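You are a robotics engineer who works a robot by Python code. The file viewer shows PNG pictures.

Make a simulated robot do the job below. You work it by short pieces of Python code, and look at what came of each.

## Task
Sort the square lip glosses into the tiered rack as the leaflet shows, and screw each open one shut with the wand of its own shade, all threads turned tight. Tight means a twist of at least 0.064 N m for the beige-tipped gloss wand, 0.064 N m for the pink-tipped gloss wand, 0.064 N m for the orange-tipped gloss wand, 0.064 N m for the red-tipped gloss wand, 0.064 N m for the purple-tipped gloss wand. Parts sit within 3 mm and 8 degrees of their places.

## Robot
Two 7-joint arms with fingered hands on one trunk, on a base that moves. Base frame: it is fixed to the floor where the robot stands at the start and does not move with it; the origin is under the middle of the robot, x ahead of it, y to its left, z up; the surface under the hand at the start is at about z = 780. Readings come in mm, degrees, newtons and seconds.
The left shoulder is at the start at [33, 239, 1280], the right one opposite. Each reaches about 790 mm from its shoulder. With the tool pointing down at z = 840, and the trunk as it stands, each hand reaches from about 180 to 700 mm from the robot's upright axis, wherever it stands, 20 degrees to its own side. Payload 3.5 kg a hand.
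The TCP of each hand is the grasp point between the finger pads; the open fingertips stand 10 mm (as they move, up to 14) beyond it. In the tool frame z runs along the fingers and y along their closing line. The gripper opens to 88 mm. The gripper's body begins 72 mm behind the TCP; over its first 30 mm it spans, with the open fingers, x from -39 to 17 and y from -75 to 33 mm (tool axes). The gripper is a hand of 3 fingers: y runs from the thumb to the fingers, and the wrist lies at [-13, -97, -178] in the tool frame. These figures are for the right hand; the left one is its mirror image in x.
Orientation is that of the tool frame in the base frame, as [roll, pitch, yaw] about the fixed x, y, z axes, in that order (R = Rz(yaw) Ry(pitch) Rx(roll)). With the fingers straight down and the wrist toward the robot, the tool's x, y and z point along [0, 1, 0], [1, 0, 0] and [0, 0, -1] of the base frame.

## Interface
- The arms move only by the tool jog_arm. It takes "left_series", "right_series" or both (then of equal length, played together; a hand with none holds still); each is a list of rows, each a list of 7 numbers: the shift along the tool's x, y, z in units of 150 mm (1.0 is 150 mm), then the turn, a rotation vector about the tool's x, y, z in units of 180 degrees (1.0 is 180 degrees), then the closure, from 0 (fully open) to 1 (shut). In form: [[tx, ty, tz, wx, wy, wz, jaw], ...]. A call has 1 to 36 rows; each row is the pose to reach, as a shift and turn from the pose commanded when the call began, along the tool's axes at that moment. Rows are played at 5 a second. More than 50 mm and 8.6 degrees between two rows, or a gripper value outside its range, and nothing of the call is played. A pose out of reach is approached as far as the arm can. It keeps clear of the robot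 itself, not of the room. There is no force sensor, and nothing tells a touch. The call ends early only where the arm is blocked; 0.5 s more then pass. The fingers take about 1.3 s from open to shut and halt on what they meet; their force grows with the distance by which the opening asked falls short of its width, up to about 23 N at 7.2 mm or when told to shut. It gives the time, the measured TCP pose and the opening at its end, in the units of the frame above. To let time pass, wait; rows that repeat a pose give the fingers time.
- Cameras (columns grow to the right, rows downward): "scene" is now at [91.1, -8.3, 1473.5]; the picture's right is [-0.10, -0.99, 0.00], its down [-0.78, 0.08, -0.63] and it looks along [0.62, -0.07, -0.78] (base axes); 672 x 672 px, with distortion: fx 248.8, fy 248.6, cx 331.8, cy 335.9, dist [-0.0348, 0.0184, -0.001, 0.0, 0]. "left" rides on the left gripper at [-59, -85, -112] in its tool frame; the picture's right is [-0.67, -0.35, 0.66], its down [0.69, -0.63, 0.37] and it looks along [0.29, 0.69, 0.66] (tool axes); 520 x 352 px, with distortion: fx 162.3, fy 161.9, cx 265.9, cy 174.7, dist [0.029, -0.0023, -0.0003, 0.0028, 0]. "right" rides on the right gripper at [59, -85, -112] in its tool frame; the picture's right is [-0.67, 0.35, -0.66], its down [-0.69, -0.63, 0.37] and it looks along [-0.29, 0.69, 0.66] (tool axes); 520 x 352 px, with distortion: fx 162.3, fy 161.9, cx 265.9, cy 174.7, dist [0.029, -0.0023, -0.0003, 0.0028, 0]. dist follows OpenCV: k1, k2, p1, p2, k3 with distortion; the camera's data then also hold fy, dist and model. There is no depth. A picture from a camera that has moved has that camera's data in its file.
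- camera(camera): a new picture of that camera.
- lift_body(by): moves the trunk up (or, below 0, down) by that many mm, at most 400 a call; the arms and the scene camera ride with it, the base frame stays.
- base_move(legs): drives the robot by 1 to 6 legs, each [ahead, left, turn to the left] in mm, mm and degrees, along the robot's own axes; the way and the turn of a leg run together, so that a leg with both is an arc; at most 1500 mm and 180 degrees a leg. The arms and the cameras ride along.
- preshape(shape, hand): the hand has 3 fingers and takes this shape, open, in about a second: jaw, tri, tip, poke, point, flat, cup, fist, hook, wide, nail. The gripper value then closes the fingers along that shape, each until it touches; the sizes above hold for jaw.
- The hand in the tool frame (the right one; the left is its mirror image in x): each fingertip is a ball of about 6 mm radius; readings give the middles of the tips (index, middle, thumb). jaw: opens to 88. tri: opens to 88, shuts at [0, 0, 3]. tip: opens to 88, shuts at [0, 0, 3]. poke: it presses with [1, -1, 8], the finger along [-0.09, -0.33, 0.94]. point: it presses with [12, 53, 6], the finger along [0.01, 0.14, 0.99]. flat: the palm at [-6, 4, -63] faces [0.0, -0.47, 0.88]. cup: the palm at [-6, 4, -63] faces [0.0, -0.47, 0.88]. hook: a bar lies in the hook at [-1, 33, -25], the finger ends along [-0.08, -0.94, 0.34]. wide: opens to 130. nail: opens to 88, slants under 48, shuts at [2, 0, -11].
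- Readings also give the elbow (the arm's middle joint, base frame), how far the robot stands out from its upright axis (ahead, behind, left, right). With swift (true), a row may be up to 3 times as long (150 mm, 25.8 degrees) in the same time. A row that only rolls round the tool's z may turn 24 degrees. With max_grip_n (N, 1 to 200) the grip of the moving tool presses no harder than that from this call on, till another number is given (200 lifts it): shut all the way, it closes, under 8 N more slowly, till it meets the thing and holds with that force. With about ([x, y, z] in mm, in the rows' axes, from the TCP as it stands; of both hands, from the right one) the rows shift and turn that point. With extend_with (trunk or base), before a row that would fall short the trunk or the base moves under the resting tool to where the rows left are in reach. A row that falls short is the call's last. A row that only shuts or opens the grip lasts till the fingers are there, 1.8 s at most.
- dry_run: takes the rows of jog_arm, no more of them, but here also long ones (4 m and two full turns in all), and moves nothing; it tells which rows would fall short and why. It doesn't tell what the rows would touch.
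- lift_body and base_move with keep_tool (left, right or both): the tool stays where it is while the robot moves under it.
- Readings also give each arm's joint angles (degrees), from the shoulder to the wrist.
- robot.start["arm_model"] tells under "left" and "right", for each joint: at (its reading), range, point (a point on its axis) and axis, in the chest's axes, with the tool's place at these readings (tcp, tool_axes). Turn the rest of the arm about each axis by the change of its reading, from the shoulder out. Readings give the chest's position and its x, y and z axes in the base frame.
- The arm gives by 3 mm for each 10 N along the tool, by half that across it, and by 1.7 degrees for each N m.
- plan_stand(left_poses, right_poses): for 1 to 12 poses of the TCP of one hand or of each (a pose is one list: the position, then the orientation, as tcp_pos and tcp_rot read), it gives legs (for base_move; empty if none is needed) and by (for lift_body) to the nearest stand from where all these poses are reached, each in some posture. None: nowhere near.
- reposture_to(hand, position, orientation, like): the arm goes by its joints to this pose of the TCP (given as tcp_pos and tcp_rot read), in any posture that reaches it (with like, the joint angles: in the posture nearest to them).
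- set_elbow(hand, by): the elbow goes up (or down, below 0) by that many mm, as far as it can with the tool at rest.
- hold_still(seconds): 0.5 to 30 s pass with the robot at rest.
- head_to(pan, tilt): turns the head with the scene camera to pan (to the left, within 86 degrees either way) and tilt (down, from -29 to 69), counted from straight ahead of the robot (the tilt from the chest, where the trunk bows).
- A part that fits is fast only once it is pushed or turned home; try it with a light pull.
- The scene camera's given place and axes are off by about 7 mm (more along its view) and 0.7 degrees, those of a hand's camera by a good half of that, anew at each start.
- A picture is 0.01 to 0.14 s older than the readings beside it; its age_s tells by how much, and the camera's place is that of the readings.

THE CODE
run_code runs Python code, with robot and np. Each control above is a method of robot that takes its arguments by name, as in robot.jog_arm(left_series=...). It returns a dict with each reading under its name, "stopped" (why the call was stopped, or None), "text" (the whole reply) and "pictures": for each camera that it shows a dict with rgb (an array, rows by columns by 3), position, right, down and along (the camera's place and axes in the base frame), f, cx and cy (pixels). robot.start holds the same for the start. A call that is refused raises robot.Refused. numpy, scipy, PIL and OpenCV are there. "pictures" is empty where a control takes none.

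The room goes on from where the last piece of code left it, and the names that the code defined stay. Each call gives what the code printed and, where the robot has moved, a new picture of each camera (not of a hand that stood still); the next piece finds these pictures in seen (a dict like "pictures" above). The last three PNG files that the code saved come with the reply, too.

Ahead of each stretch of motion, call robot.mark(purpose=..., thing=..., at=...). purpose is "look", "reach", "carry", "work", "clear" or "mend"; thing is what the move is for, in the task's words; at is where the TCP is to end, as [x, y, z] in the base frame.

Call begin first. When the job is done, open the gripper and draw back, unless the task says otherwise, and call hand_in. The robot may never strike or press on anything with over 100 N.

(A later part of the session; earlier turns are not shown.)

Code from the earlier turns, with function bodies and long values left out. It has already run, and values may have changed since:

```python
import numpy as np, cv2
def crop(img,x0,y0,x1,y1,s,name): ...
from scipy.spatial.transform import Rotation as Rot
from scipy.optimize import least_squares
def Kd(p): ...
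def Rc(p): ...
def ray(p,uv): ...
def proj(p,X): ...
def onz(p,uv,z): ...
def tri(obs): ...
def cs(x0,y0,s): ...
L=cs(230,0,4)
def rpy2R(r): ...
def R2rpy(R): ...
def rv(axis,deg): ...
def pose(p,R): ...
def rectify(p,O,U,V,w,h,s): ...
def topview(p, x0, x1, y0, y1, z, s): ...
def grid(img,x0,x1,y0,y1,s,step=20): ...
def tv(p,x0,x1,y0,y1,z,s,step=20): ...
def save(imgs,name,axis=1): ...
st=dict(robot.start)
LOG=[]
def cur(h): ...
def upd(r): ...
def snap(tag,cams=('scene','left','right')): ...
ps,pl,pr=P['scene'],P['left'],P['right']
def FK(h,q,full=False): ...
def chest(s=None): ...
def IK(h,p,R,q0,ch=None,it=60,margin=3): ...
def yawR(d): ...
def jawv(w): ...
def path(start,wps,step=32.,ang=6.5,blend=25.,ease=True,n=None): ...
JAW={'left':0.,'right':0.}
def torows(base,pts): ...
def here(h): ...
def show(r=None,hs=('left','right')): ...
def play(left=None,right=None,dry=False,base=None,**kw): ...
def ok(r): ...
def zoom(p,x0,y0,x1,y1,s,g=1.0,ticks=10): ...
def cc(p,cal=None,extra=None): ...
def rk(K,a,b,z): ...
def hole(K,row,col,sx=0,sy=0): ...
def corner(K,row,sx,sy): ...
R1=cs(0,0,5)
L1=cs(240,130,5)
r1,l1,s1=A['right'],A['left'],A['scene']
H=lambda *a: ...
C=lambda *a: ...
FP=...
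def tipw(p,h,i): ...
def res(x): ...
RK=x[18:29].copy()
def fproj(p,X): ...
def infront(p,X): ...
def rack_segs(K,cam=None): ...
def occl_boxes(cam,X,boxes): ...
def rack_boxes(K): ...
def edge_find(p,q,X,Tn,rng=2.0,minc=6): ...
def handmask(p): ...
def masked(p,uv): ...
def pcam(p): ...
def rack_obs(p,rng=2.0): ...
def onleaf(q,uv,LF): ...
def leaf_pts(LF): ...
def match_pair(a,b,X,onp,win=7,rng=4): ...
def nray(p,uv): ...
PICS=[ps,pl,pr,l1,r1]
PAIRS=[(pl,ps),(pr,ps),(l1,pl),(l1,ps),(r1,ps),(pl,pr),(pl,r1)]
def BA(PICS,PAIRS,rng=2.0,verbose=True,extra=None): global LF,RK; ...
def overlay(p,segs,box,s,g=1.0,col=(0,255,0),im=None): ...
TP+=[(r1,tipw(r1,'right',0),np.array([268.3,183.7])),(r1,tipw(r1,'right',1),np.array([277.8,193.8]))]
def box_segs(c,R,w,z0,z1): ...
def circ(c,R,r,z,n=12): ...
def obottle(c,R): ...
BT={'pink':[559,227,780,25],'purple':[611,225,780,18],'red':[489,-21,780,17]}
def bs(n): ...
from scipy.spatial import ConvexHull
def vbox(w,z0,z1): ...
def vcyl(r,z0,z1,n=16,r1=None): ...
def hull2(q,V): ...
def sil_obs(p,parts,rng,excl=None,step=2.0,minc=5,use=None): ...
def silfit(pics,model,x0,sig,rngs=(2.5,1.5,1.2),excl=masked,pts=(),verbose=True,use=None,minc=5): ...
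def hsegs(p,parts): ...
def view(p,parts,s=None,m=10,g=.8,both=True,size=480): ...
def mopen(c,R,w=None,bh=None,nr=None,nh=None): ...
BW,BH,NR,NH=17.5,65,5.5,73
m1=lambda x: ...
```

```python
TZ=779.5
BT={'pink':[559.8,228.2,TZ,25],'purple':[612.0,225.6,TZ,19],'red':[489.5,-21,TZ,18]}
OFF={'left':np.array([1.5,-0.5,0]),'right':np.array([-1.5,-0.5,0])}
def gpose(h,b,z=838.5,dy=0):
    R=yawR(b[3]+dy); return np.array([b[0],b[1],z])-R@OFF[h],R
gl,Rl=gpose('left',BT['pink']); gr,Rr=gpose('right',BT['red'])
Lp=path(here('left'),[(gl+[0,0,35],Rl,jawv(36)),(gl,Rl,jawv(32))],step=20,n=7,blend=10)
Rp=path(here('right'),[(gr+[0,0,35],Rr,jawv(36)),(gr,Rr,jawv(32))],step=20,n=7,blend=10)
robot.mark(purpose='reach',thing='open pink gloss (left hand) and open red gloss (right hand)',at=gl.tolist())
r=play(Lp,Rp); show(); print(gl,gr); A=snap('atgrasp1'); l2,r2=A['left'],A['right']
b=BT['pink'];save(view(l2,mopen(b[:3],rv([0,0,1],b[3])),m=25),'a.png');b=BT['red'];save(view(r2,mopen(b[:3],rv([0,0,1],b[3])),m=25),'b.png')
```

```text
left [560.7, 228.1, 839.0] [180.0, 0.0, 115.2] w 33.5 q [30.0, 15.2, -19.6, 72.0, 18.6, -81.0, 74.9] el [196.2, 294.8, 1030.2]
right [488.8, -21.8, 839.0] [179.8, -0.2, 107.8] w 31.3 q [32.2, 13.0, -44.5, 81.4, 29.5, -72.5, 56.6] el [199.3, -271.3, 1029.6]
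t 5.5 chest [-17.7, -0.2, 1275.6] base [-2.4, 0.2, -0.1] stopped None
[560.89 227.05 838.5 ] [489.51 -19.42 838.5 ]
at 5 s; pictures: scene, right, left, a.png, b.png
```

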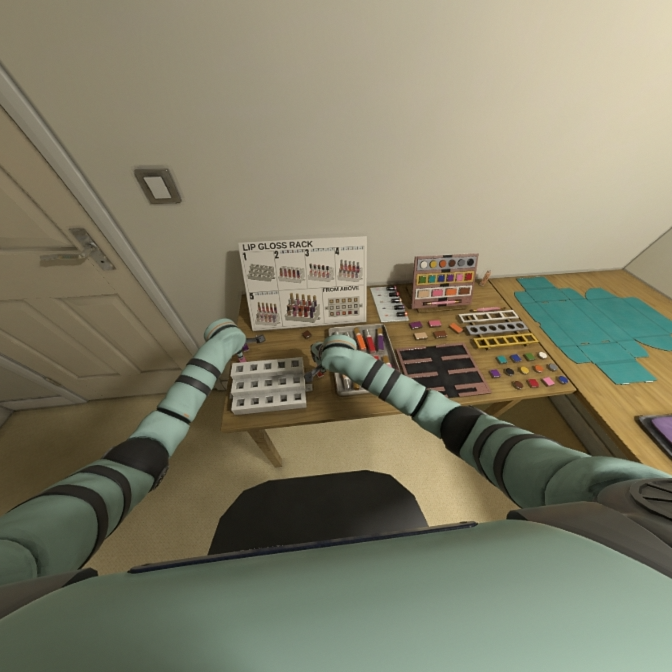

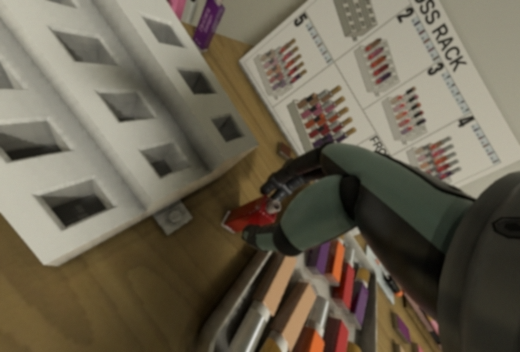

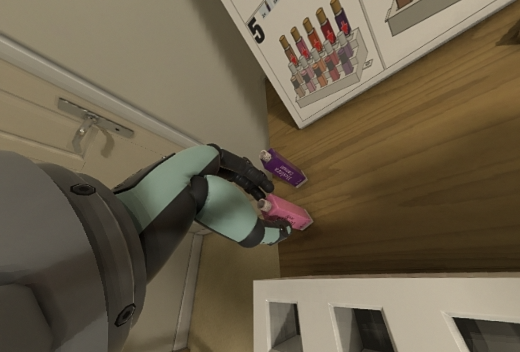

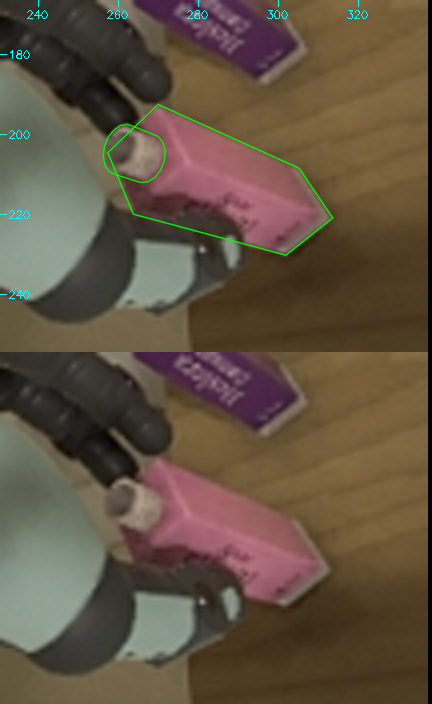

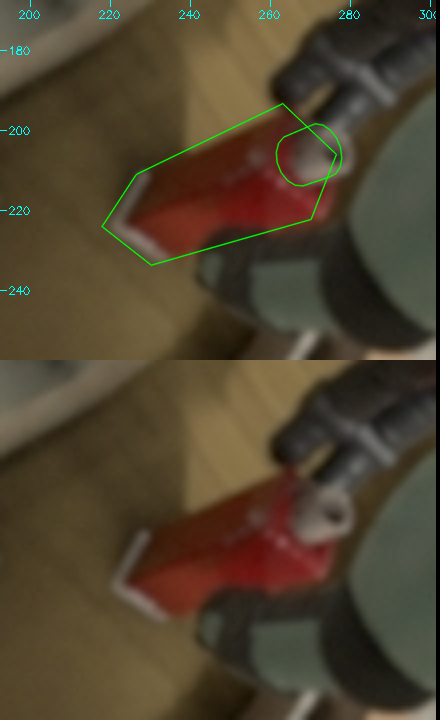

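```python
for p in LOG:
    if p['cam']!='scene':
        s=p['st'];h=p['cam'];R=rpy2R(s[h+'_tcp_rot']); print(p['tag'],h,R.T@(p['position']-s[h+'_tcp_pos']),R.T@p['along']*100)
PICS+=[l2,r2]; PAIRS+=[(l2,l1),(l2,pl),(r2,ps),(pl,r2),(r2,r1)]
BA(PICS,PAIRS,3);BA(PICS,PAIRS,1.5)
for p in PICS: print(p['tag'],p['cam'],p['dx'])
def thumbmask(p,uv):
    if p['cam']=='scene': return masked(p,uv)
    poly=np.array([[0,140],[175,140],[225,137],[255,160],[275,185],[271,194],[262,193],[255,203],[262,216],[280,216],[293,223],[293,238],[270,248],[200,245],[145,352],[0,352]],np.float32)
    if p['cam']=='right': poly=np.c_[534-poly[:,0],poly[:,1]+2].astype(np.float32)
    return np.array([cv2.pointPolygonTest(poly,(float(a),float(b)),False)>=0 for a,b in uv])
ex=lambda p,uv: thumbmask(p,uv) if p['tag'].startswith('atgrasp') else masked(p,uv)
BW,BH,NR,NH=17.2,65.5,5,74
for n,pics in(('pink',[l2,l1,r1,pl]),('purple',[l2,l1,r1,r2]),('red',[r2,r1,pr])):
    x=silfit(pics,m1,BT[n]+[BW,BH,NR,NH],[3,3,.3,6,1,2,.5,2],excl=ex); BT[n]=list(x[:4])
    save([view(p,m1(x),size=400) for p in pics],{'pink':'a','purple':'b','red':'c'}[n]+'.png')
for h,n in(('left','pink'),('right','red')):
    p,R=cur(h); print(h,R.T@(np.array(BT[n][:2]+[835.5])-p),st[h+'_fingertips'])
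```

```text
start right [  59.35  -84.51 -112.54] [-28.62  69.22  66.25]
start left [ -58.8   -85.7  -112.25] [28.41 69.57 65.99]
over1 left [ -58.33  -86.35 -112.05] [28.6  69.38 66.09]
over1 right [  59.83  -85.37 -111.46] [-28.67  69.32  66.13]
atgrasp1 left [ -58.92  -84.75 -111.5 ] [28.49 69.22 66.31]
atgrasp1 right [  60.23  -84.27 -111.89] [-28.74  69.45  65.96]
[[ 2.48  4.67 -4.61  0.23  0.29 -0.42]
 [-1.55 -2.18  1.26 -0.09  0.17  0.16]
 [ 0.28 -0.7   9.81  0.66 -0.59  0.51]]
RK [444.37 130.15   1.07  42.55  40.06 813.54  21.95   9.92 102.67  62.42  63.58] LF [763.25  -0.02   0.58]
[(104, 1.03), (189, 1.54), (78, 0.59), (74, 1.94), (227, 1.19), (36, 0.68), (124, 1.1), (138, 0.35), (106, 0.39), (26, 0.24), (18, 0.42), (66, 0.48), (104, 0.34), (52, 0.31), (10, 0.32), (12, 0.25), (62, 0.31), (66, 0.43), (50, 0.26), (8, 0.73), (18, 1.02), (42, 1.05)]
sd [1.87 2.24 1.48 0.17 0.15 0.15 0.69 0.6  1.1  0.13 0.14 0.14 0.64 0.72 1.28 0.15 0.1  0.12 0.86 0.59 0.16 0.11 0.1  1.13 0.13 0.03 0.27 0.19 0.16]
[[ 2.93  4.53 -5.12  0.23  0.27 -0.42]
 [-1.36 -2.23  1.04 -0.08  0.13  0.14]
 [ 0.29 -0.29  9.8   0.7  -0.58  0.52]]
RK [444.39 130.12   1.1   42.6   40.12 813.16  21.94   9.95 102.74  62.57  63.66] LF [763.61  -0.02   0.58]
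[(119, 0.43), (179, 0.79), (81, 0.55), (70, 0.69), (217, 0.67), (36, 0.64), (123, 0.72), (138, 0.34), (108, 0.4), (26, 0.19), (18, 0.38), (66, 0.48), (102, 0.34), (52, 0.32), (10, 0.31), (12, 0.3), (74, 0.39), (64, 0.41), (48, 0.28), (8, 0.68), (18, 1.02), (42, 1.05)]
sd [1.86 2.16 1.54 0.17 0.15 0.15 0.68 0.61 1.14 0.13 0.13 0.14 0.63 0.74 1.31 0.15 0.1  0.12 0.89 0.6  0.16 0.11 0.1  1.13 0.12 0.03 0.27 0.17 0.16]
start scene [ 0.01  0.01 -0.01  0.    0.   -0.  ]
start left [ 0.01  0.17  0.56 -0.1  -0.02  0.03]
start right [ 0.19  0.42  0.06  0.    0.01 -0.04]
over1 left [ 0.18 -0.11  0.01  0.03  0.09  0.02]
over1 right [ 0.15 -0.04 -0.01  0.07  0.04  0.05]
atgrasp1 left [-0.22 -0.06 -0.65  0.03 -0.03 -0.05]
atgrasp1 right [-1.46 -0.28 -0.03 -0.05 -0.08  0.  ]
[560.21 228.6  779.45  25.25  17.16  65.54   4.97  73.97] sd [0.15 0.21 0.3  1.34 0.15 0.45 0.29 0.47] n [46, 35, 44, 17] rms 0.38
[612.34 225.52 779.47  20.6   17.08  65.1    5.09  71.69] sd [0.29 0.27 0.29 1.86 0.25 0.45 0.52 0.76] n [49, 19, 35, 40] rms 0.43
[490.3  -20.61 776.54  21.47  16.58  67.19   5.23  77.91] sd [0.24 0.12 0.87 1.65 0.16 0.98 0.6  1.76] n [28, 19, 22] rms 1.27
left [ 0.66 -0.23  3.5 ] [[-4.7, 22.5, 2.4], [9.4, 22.2, 3.2], [0.3, -23.4, 1.3]]
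right [0.66 1.78 3.51] [[5.2, 21.6, 3.7], [-8.3, 21.8, 3.0], [0.4, -22.9, 1.5]]
at 5 s; pictures: a.png, b.png, c.png
```

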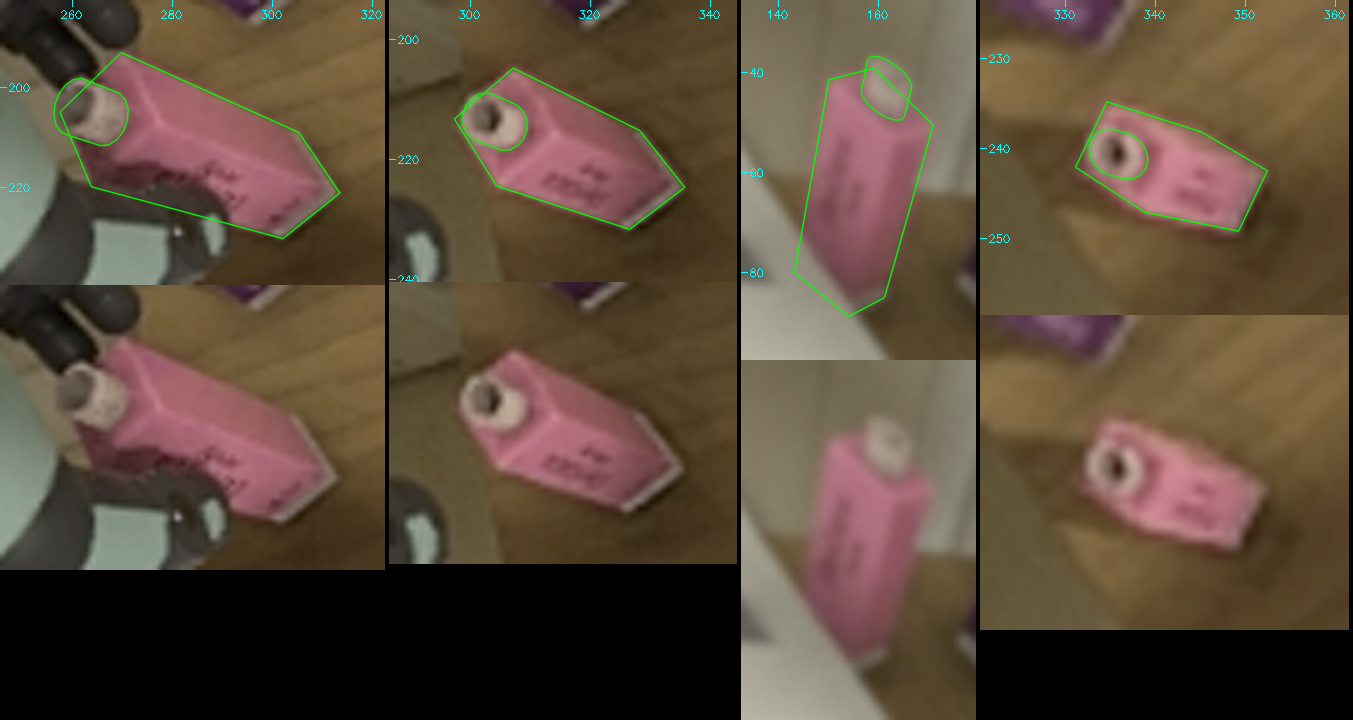

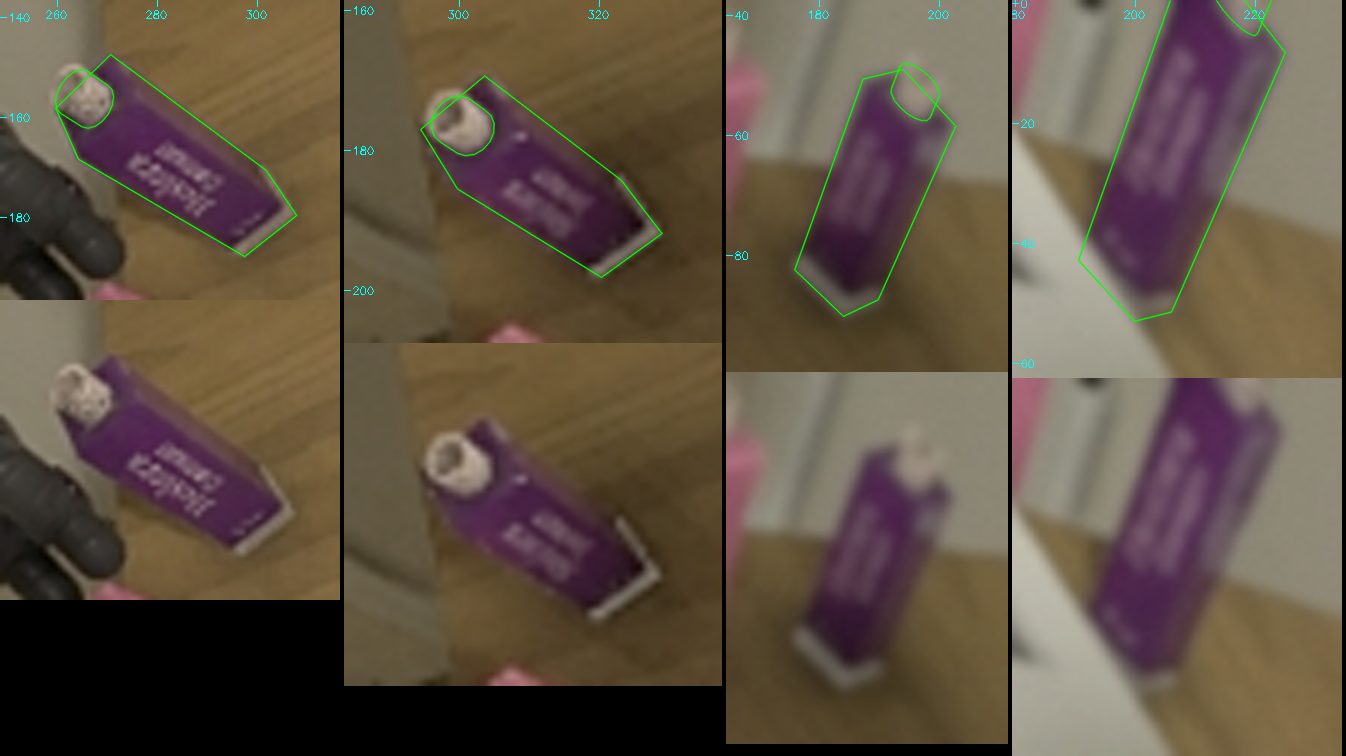

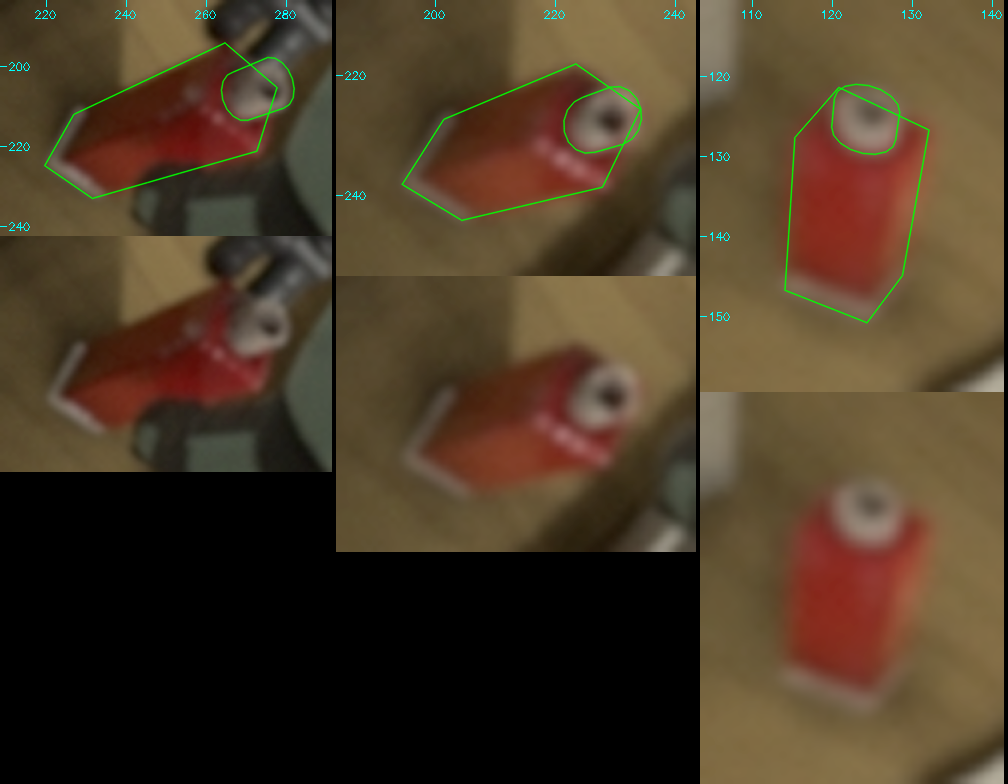

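```python
print(robot.camera(camera='left').keys())
def shift(h,d,j=None):
    p,R=cur(h); return (p+R@np.array(d,float),R,JAW[h] if j is None else j)
robot.mark(purpose='reach',thing='open pink gloss and open red gloss',at=st['left_tcp_pos'])
a=shift('left',[-0.8,0,0.3],jawv(24)); b=shift('right',[1.6,1.0,0.3],jawv(24))
r=play([a,a[:2]+(1.,)],[b,b[:2]+(1.,)],max_grip_n=12); show(); print(st['left_fingertips'],st['right_fingertips']); A=snap('atgrasp1c'); l3,r3=A['left'],A['right']
b=BT['pink'];save(view(l3,mopen(b[:3],rv([0,0,1],b[3])),m=25),'a.png');b=BT['red'];save(view(r3,mopen(b[:2]+[TZ],rv([0,0,1],b[3])),m=25),'b.png')
```

```text
dict_keys(['stopped', 'text', 'taken', 'pictures'])
left [563.2, 227.9, 836.4] [180.0, 0.1, 115.2] w 15.1 q [30.3, 15.0, -19.7, 71.3, 18.5, -80.6, 74.9] el [198.7, 290.8, 1030.1]
right [489.6, -18.4, 837.7] [179.8, -0.2, 107.8] w 14.7 q [32.5, 12.6, -44.5, 80.7, 29.3, -72.3, 56.6] el [199.3, -267.5, 1029.8]
t 6.9 chest [-17.7, -0.2, 1275.6] base [-2.4, 0.2, -0.1] stopped None
[[-4.9, 9.5, 3.9], [9.4, 12.4, 4.2], [0.1, -18.2, 2.5]] [[5.4, 11.0, 3.0], [-9.4, 13.2, 3.1], [0.5, -14.0, 2.0]]
at 7 s; pictures: scene, right, left, a.png, b.png
```

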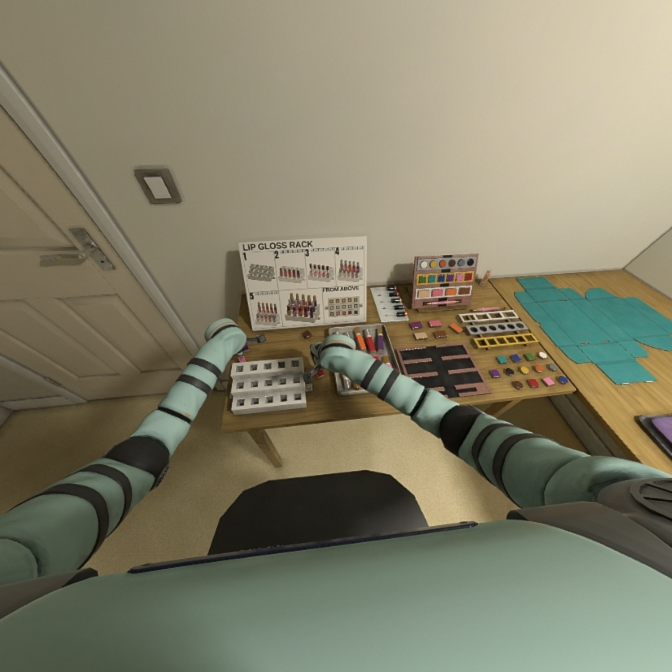

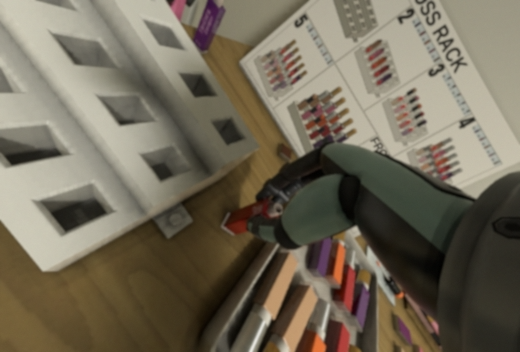

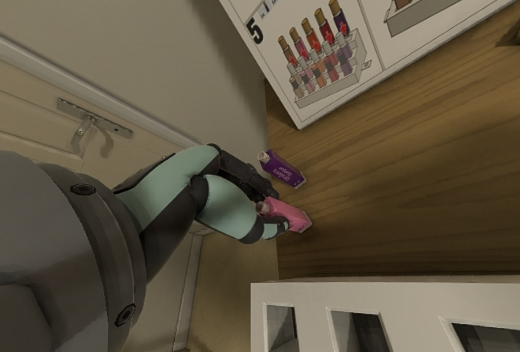

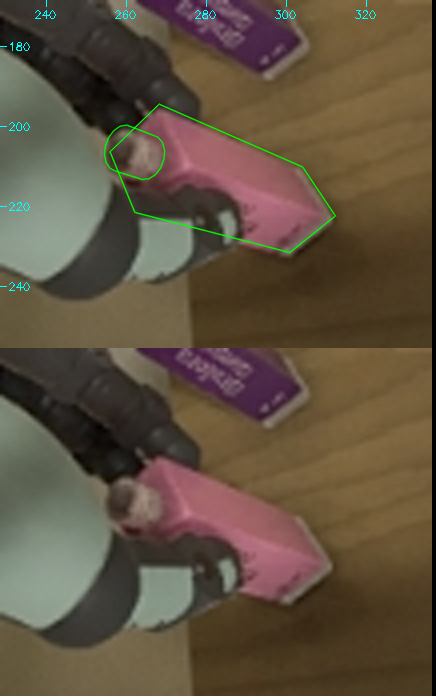

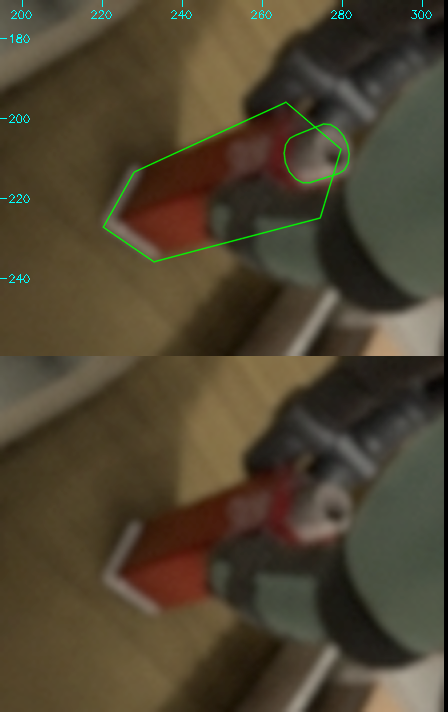

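```python
CMD={'left':(np.array([562.0,225.7,836.7]),yawR(25.2)),'right':(np.array([490.6,-17.6,836.9]),yawR(18))}
def at(h): return CMD[h]+(JAW[h],)
def play(left=None,right=None,dry=False,**kw):
    D={h:v for h,v in(('left',left),('right',right)) if v is not None}
    N=max(len(v) for v in D.values())
    D={h:list(v)+[v[-1]]*(N-len(v)) for h,v in D.items()}
    if dry:
        idx=np.unique(np.round(np.linspace(0,N-1,min(N,36))).astype(int))
        r=robot.dry_run(**{h+'_series':torows(CMD[h],[D[h][i] for i in idx]) for h in D})
        if not ok(r): print('dry',N,r['text'])
        return ok(r)
    k=int(np.ceil(N/36)); m=int(np.ceil(N/k))
    for i in range(0,N,m):
        r=upd(robot.jog_arm(**{h+'_series':torows(CMD[h],D[h][i:i+m]) for h in D},**kw))
        for h in D: e=D[h][min(i+m,N)-1]; CMD[h]=(np.array(e[0],float),e[1]); JAW[h]=e[2]
        if r['stopped'] or 'short' in r['text']: print('STOPPED',r['stopped'],r['text']); raise RuntimeError('stopped')
    for h in D:
        p,R=cur(h); print(h,p,'err',p-CMD[h][0],np.degrees(Rot.from_matrix(R@CMD[h][1].T).as_rotvec()),'w',st[h+'_grip_width'],'t',st['t'])
    return r
def go(left=None,right=None,mark=None,**kw):
    assert play(left,right,dry=True),'dry run failed'
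    if mark: robot.mark(purpose=mark[0],thing=mark[1],at=[float(x) for x in (mark[2] if len(mark)>2 else (left or right)[-1][0])])
    return play(left,right,**kw)
NOM={'left':np.array([-59,-85,-112.]),'right':np.array([59,-85,-112.])}
_snap=snap
def snap(tag,cams=('scene','left','right')):
    out=_snap(tag,cams)
    for c,p in out.items():
        p['sig']=np.r_[.5,.5,.5,.09,.09,.09]
    return out
for p in LOG: p['sig']=np.r_[.5,.5,.5,.09,.09,.09]
p0,R0=CMD['left']; hp=hole(RK,0,1); Rt=yawR(RK[2]); tgt=np.r_[hp[:2],878]-Rt@np.array([1.2,-2.5,0])
Lp=path(at('left'),[(p0+[0,0,100],R0,1),(np.r_[tgt[:2]+[15,5],936],Rt,1),(tgt+[0,0,15],Rt,1)],blend=22)+[(tgt+[0,0,5],Rt,1),(tgt,Rt,1)]
print(np.array([x[0] for x in Lp]).round())
r=go(left=Lp,mark=('carry','open pink gloss')); A=snap('pinkover',('left','scene')); l4=A['left']; print(st['left_fingertips'])
```

```text
[[562. 226. 842.]
 [562. 226. 859.]
 [562. 226. 886.]
 [562. 226. 914.]
 [554. 223. 934.]
 [529. 214. 937.]
 [502. 204. 936.]
 [475. 194. 936.]
 [448. 184. 936.]
 [424. 175. 932.]
 [411. 171. 914.]
 [405. 169. 898.]
 [404. 168. 893.]
 [404. 168. 883.]
 [404. 168. 878.]]
left [403.5 167.  877.8] err [-0.05 -1.27 -0.2 ] [-0.1  0.1  0.2] w 13.4 t 10.2
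[[-4.5, 10.5, 3.8], [9.4, 10.5, 2.9], [0.0, -15.9, 2.6]]
at 10 s; pictures: scene, left
```

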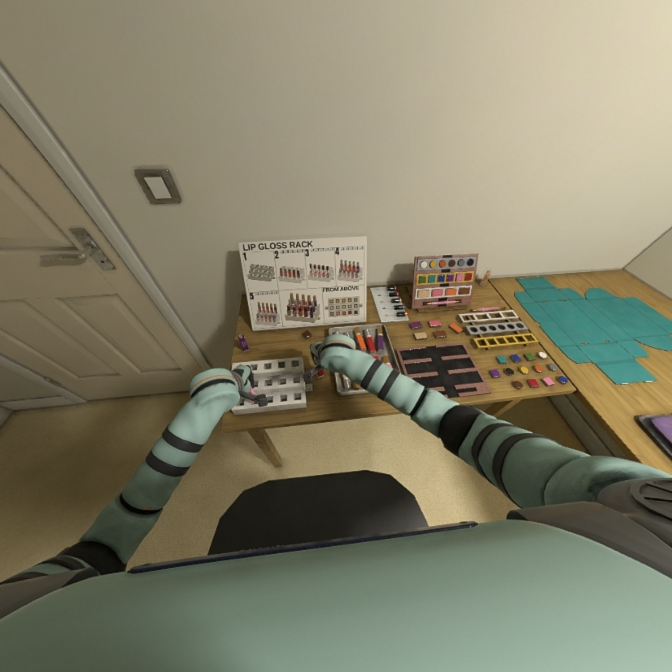

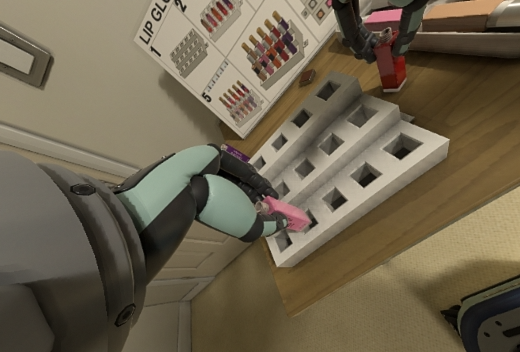

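```python
r4=snap('pinkover',('right',))['right']
PICS+=[l4]; PAIRS+=[(l4,ps),(l4,pr),(l1,l4)]
l4['boxes']=[(np.r_[hp[:2],855],np.eye(3),np.array([11,11,38.]))]
BA(PICS,PAIRS,2.5,verbose=False);BA(PICS,PAIRS,1.5); print(l4['dx'])
def mfree(x): return mopen(x[:3],Rot.from_rotvec(np.radians([x[3],x[4],0])).as_matrix()@rv([0,0,1],x[5]))
def gripmask(p,uv):
    if p['cam']=='scene': return masked(p,uv)
    poly=np.array([[0,140],[175,140],[225,137],[255,160],[279,188],[279,198],[262,194],[255,203],[262,211],[280,212],[291,219],[291,232],[265,244],[200,245],[145,352],[0,352]],np.float32)
    if p['cam']=='right': poly=np.c_[534-poly[:,0],poly[:,1]+2].astype(np.float32)
    return np.array([cv2.pointPolygonTest(poly,(float(a),float(b)),False)>=0 for a,b in uv])
p,R=cur('left'); c0=p+R@np.array([1.2,-2.7,57])
x=silfit([l4],mfree,np.r_[c0,0,0,RK[2]],[3,3,.7,2,2,2],excl=gripmask); print('foot-hole',x[:3]-hole(RK,0,1),'in tool',R.T@(x[:3]-p))
im=overlay(l4,hsegs(l4,mfree(x))+[s[:2] for s in rack_segs(RK) if s[2][0]=='h' and s[2][1]==0],(240,170,350,260),10,.8); save(im,'a.png')
save(zoom(l4,300,0,460,130,8,.7),'b.png')
```

```text
[[ 2.13  5.62 -4.89  0.32  0.34 -0.48]
 [-1.42 -1.69  0.2   0.01  0.19  0.04]
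 [ 0.18 -0.15  9.49  0.73 -0.5   0.46]]
RK [444.27 129.72   1.15  42.46  40.04 813.29  22.03   9.97 102.34  62.69  63.52] LF [762.42  -0.02   0.58]
[(119, 0.44), (185, 0.77), (82, 0.52), (70, 0.67), (213, 0.69), (36, 0.63), (126, 0.79), (126, 0.76), (138, 0.35), (106, 0.4), (26, 0.2), (18, 0.37), (64, 0.45), (104, 0.32), (52, 0.34), (10, 0.23), (12, 0.3), (76, 0.39), (64, 0.44), (48, 0.27), (54, 0.41), (40, 0.39), (26, 0.25), (8, 0.72), (18, 0.99), (48, 0.81)]
sd [1.88 2.21 1.79 0.18 0.16 0.16 0.71 0.66 1.32 0.13 0.13 0.14 0.76 0.8  1.48 0.15 0.11 0.12 1.   0.59 0.16 0.12 0.11 1.24 0.12 0.03 0.28 0.19 0.17]
[-0.46  0.06 -1.2   0.01  0.06  0.02]
[401.1  170.49 820.65  -0.5   -0.73   1.59] sd [0.38 0.33 0.72 0.46 0.43 1.6 ] n [40] rms 0.51
foot-hole [0.08 1.58 7.37] in tool [ 3.64 -2.23 57.15]
at 10 s; pictures: a.png, b.png
```

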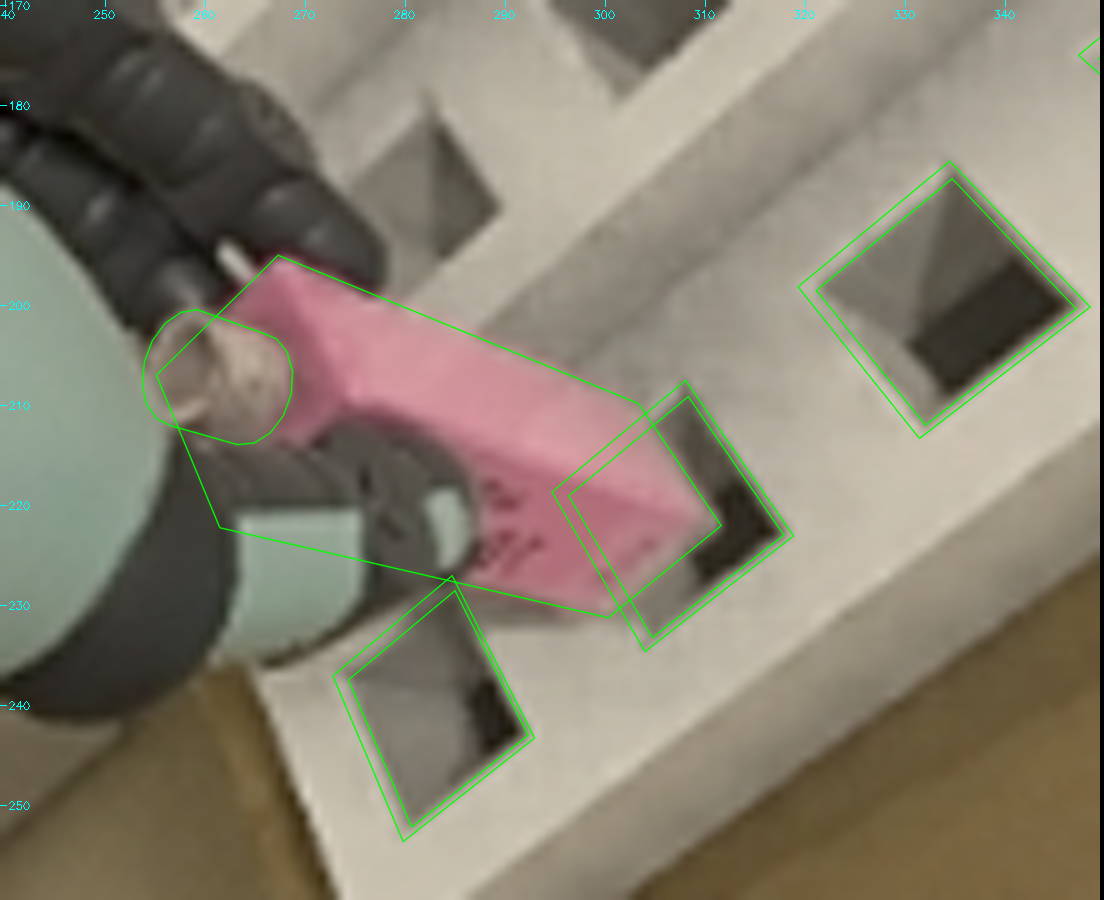

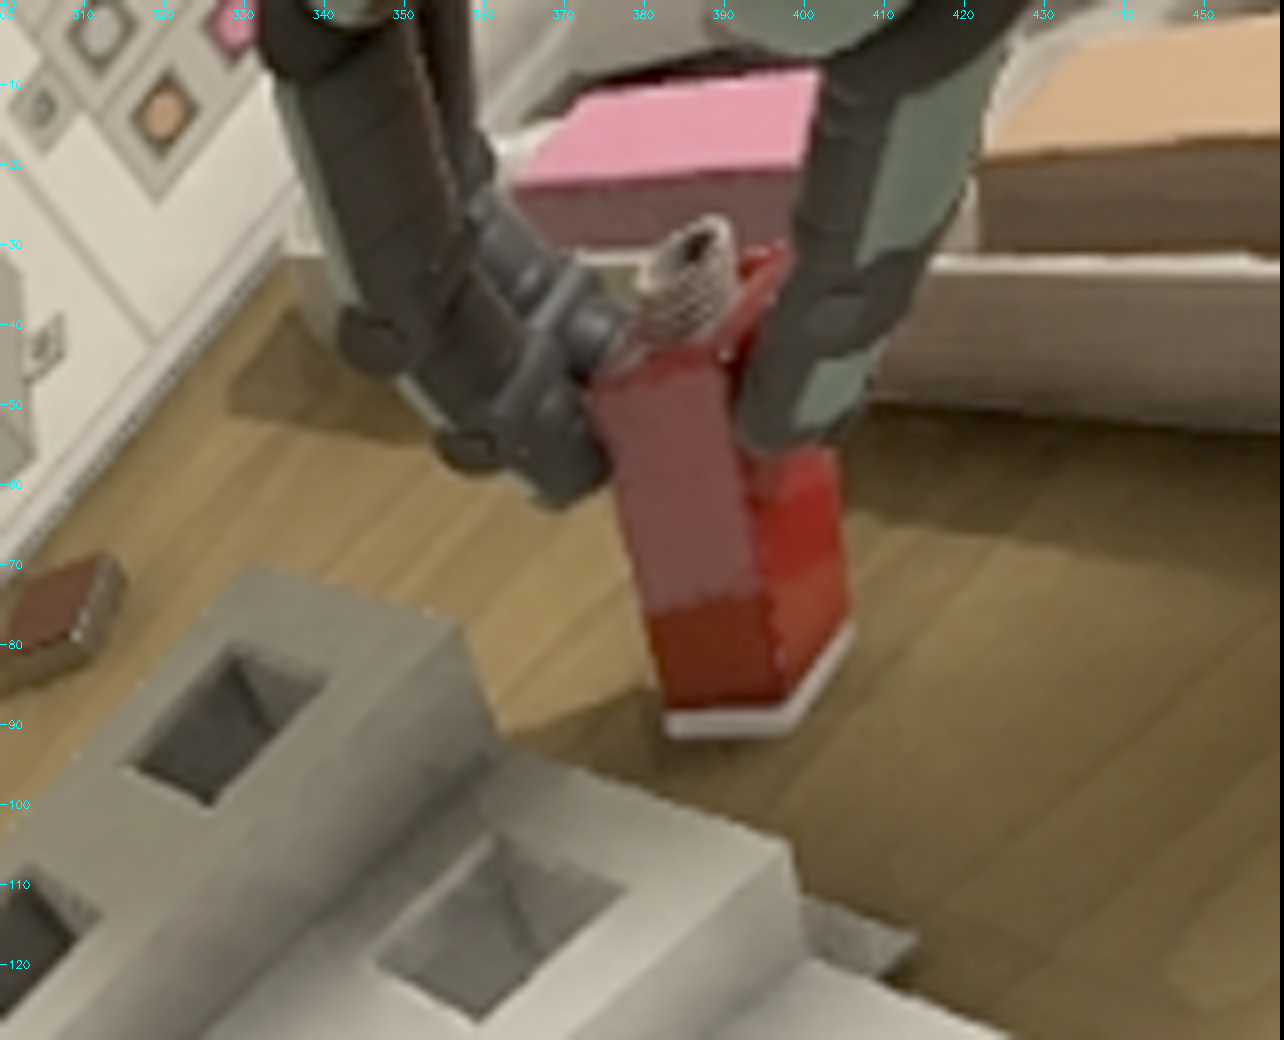

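```python
p0,R0=CMD['left']; d=np.array([0,-1.3,0])
Lp=[(p0+d+[0,0,-z],R0,1) for z in(2,6,12,20,27,31,32)]
r=go(left=Lp,mark=('carry','open pink gloss')); A=snap('pinkin',('left','right')); l5=A['left']; print(st['left_fingertips'])
def seat(row,col,depth=25): h=hole(RK,row,col); return np.r_[h[:2],h[2]-depth]
im=overlay(l5,hsegs(l5,mopen(seat(0,1),rv([0,0,1],RK[2])))+[s[:2] for s in rack_segs(RK) if s[2][0]=='h' and s[2][1]==0 and s[2][5]==1],(240,170,350,260),6,.8); save([im,zoom(l5,240,170,350,260,6,.8)],'a.png')
```

```text
left [403.8 166.7 846.3] err [ 0.25 -0.27  0.3 ] [-0.1  0.1  0.2] w 13.5 t 11.9
[[-4.5, 10.5, 3.8], [9.4, 10.5, 2.9], [0.0, -15.9, 2.6]]
at 12 s; pictures: scene, left, a.png
```

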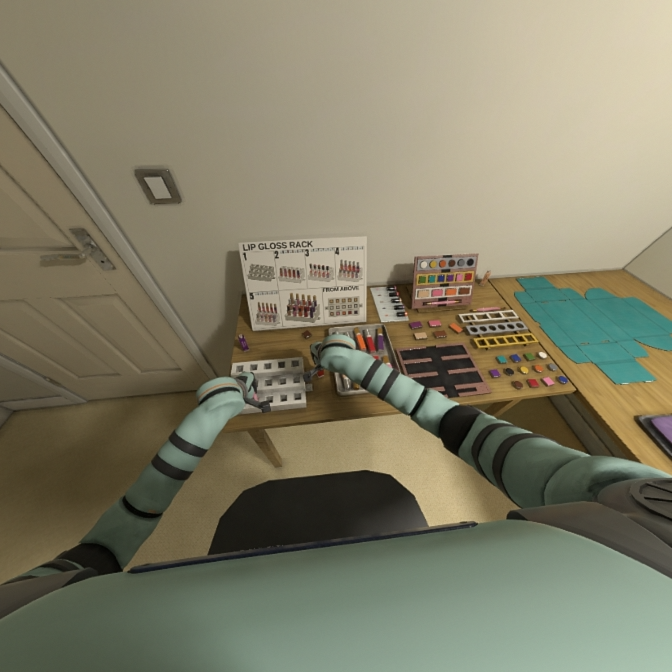

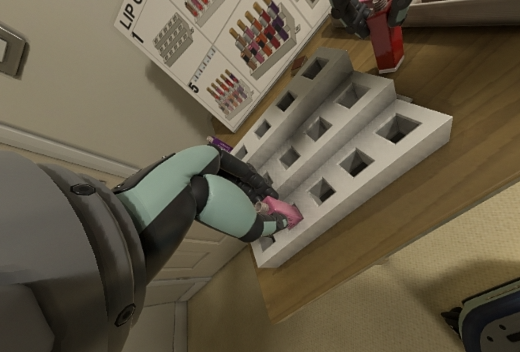

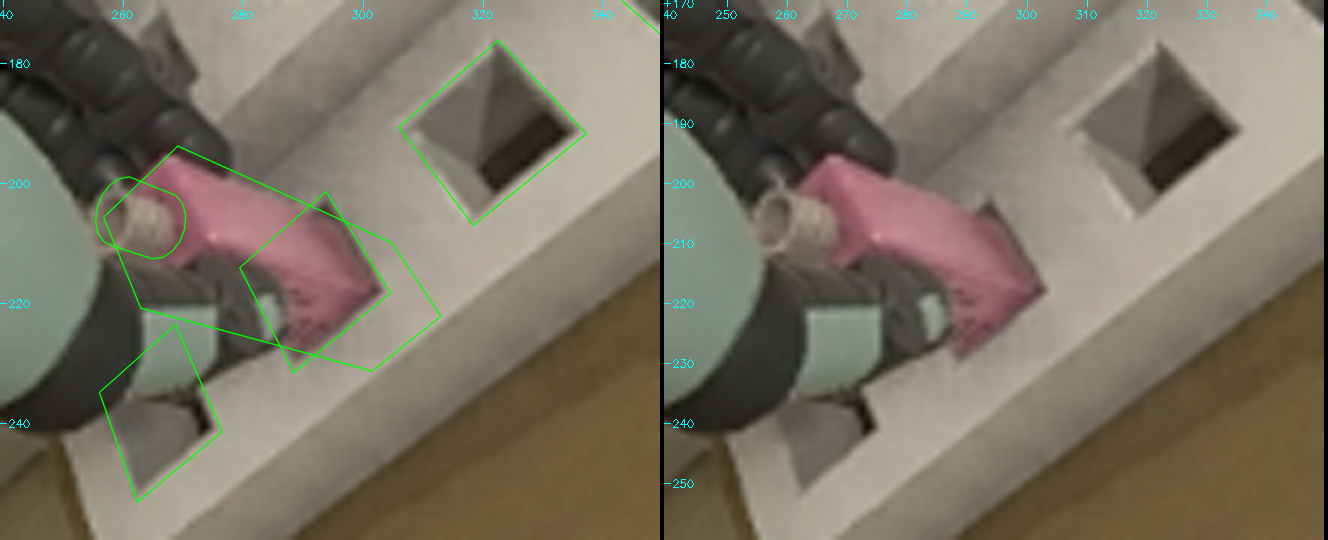

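```python
p0,R0=CMD['left']
go(left=[(p0,R0,jawv(27))],mark=('clear','open pink gloss'))
BT['purple']=[612.3,225.5,TZ,20]
gl,Rl=gpose('left',BT['purple'],838)
Lp=path(at('left'),[(p0+[0,0,60],R0,jawv(29)),(gl+[0,0,60],Rl,jawv(36)),(gl+[0,0,8],Rl,jawv(33))],blend=20)+[(gl+[0,0,2],Rl,jawv(32)),(gl,Rl,jawv(32))]
p1,R1_=CMD['right']; hp=hole(RK,0,3); Rt=yawR(RK[2]); tgt=np.r_[hp[:2],879]-Rt@np.array([-2,-1,0])
Rp=path(at('right'),[(p1+[0,0,62],R1_,1),(np.array([410,-5,902]),yawR(6),1),(tgt+[0,0,20],Rt,1)],n=len(Lp)-5,blend=30)+[(tgt+[0,0,7],Rt,1),(tgt+[0,0,1],Rt,1),(tgt,Rt,1)]
Rp=[at('right')]*2+Rp
for a,b in zip(Lp,Rp): print(a[0].round(),b[0].round())
r=go(Lp,Rp,mark=('carry','open red gloss (right hand); left hand reaches for the open purple gloss',tgt)); A=snap('redover'); l6,r6=A['left'],A['right']; print(st['left_fingertips'],st['right_fingertips'])
```

```text
left [403.8 166.7 846.6] err [ 0.25 -0.27  0.6 ] [-0.1  0.1  0.2] w 26.2 t 13.2
[404. 167. 851.] [491. -18. 837.]
[404. 167. 867.] [491. -18. 837.]
[404. 167. 892.] [491. -18. 843.]
[420. 171. 905.] [491. -18. 862.]
[448. 179. 904.] [487. -17. 886.]
[476. 187. 903.] [472. -15. 898.]
[505. 195. 902.] [447. -11. 901.]
[533. 202. 901.] [423.  -4. 901.]
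[561. 210. 900.] [410.  13. 901.]
[590. 218. 899.] [407.  39. 901.]
[611. 224. 890.] [405.  66. 900.]
[613. 224. 867.] [404.  85. 899.]
[613. 224. 851.] [404.  91. 899.]
[613. 224. 846.] [404.  91. 886.]
[613. 224. 840.] [404.  91. 880.]
[613. 224. 838.] [404.  91. 879.]
left [612.3 224.7 838.9] err [-0.98  0.44  0.9 ] [-0.22  0.03 -0.  ] w 32.5 t 16.8
right [402.   91.4 880.1] err [-1.59  0.55  1.1 ] [0.1  0.1  0.15] w 14.6 t 16.8
[[-4.7, 21.3, 3.7], [8.6, 21.6, 3.6], [-0.1, -23.3, 2.9]] [[5.4, 11.0, 3.0], [-8.0, 12.0, 3.0], [0.5, -14.0, 2.0]]
at 17 s; pictures: scene, right, left
```

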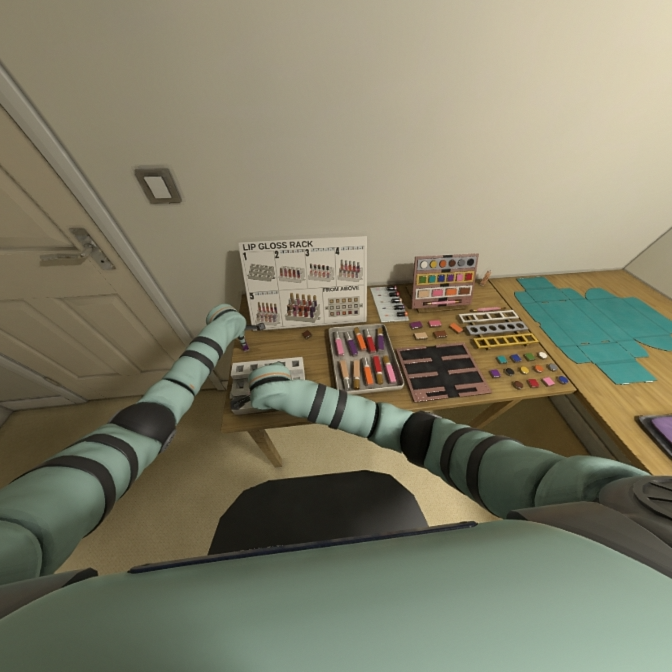

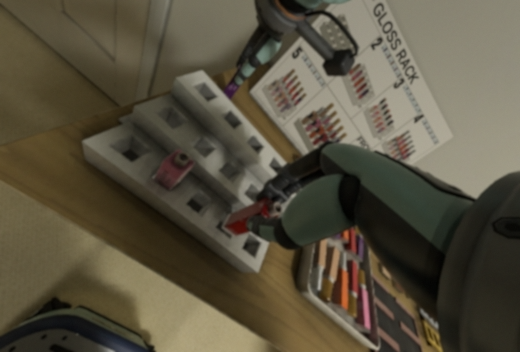

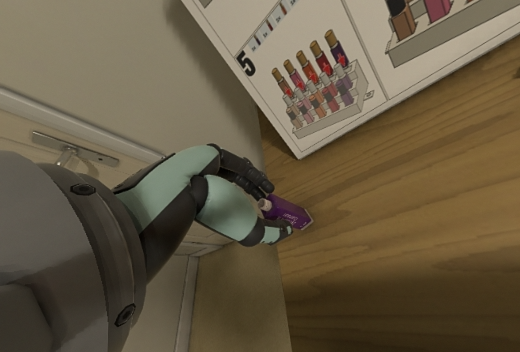

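```python
def bbox(row,col,top=75,w=10): s=seat(row,col); return (s+[0,0,top/2],rv([0,0,1],RK[2]),np.array([w,w,top/2]))
r6['boxes']=[(np.r_[hole(RK,0,3)[:2],857],np.eye(3),np.array([11,11,38.])),bbox(0,1)]
l5['boxes']=[bbox(0,1)]
PICS+=[r6,l5]; PAIRS+=[(r6,ps),(pl,r6),(l6,pl),(l5,ps)]
BA(PICS,PAIRS,2.5,verbose=False);BA(PICS,PAIRS,1.5); print(r6['dx'])
p,R=cur('right'); c0=p+R@np.array([-2,-1,58.2])
x=silfit([r6],mfree,np.r_[c0,0,0,RK[2]],[3,3,.5,2,2,2],excl=gripmask); print('foot-hole',x[:3]-hole(RK,0,3),'in tool',R.T@(x[:3]-p))
def rsegs(row): return [s[:2] for s in rack_segs(RK) if s[2][0]=='h' and s[2][1]==row and s[2][5]==1]
xp=silfit([r6],mfree,np.r_[seat(0,1),0,0,RK[2]],[1,1,3,1,1,2]); print('pink',xp[:3]-seat(0,1))
bx=(140,140,290,270); save([overlay(r6,hsegs(r6,mfree(x))+hsegs(r6,mfree(xp))+rsegs(0),bx,5,.7),zoom(r6,*bx,5,.7)],'a.png')
x=silfit([l6],lambda x:mopen(x[:3],rv([0,0,1],x[3])),BT['purple'],[3,3,.2,3],excl=thumbmask); p,R=cur('left'); print('purple in tool',R.T@(np.r_[x[:2],835]-p)); save(view(l6,mopen(x[:3],rv([0,0,1],x[3])),m=25),'b.png')
```

```text
code11:60: RuntimeWarning: invalid value encountered in cast
  m=p['mask']; return m[np.clip(uv[:,1].round().astype(int),0,m.shape[0]-1),np.clip(uv[:,0].round().astype(int),0,m.shape[1]-1)]
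[[ 1.14  5.32 -5.97  0.29  0.45 -0.42]
 [-1.88 -1.49  0.53  0.07  0.32  0.05]
 [ 0.29 -0.17  8.87  0.61 -0.42  0.45]]
RK [444.41 129.77   1.06  42.36  40.06 813.15  22.1   10.   102.31  62.99  63.47] LF [762.46  -0.02   0.58]
[(119, 0.45), (186, 0.76), (81, 0.54), (70, 0.6), (210, 0.74), (34, 0.45), (128, 0.78), (126, 0.68), (102, 0.71), (130, 0.71), (138, 0.36), (106, 0.43), (26, 0.23), (18, 0.36), (64, 0.44), (102, 0.33), (52, 0.32), (10, 0.22), (12, 0.31), (76, 0.4), (64, 0.45), (48, 0.27), (54, 0.42), (40, 0.4), (26, 0.26), (68, 0.55), (62, 0.53), (18, 0.31), (42, 0.45), (8, 0.73), (18, 0.94), (66, 0.88)]
sd [1.7  2.03 1.67 0.16 0.15 0.14 0.7  0.63 1.18 0.11 0.11 0.11 0.68 0.77 1.3  0.13 0.09 0.1  0.94 0.56 0.13 0.09 0.08 1.06 0.1  0.03 0.21 0.14 0.14]
[ 0.33  0.45 -0.04  0.01  0.03 -0.12]
[400.99  89.47 821.79   2.03   1.45   1.64] sd [0.31 0.3  0.53 0.6  0.72 1.62] n [35] rms 0.49
foot-hole [-1.81  0.54  8.63] in tool [-2.01 -0.96 58.31]
[401.08 169.47 791.35   1.42  -0.15  -3.14] sd [0.9  0.33 1.88 0.35 0.96 1.53] n [28] rms 0.61
pink [-0.22  0.43  3.19]
[612.84 225.03 779.45  21.44] sd [0.17 0.22 0.21 1.57] n [43] rms 0.5
purple in tool [0.14 0.62 3.9 ]
at 17 s; pictures: a.png, b.png
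```

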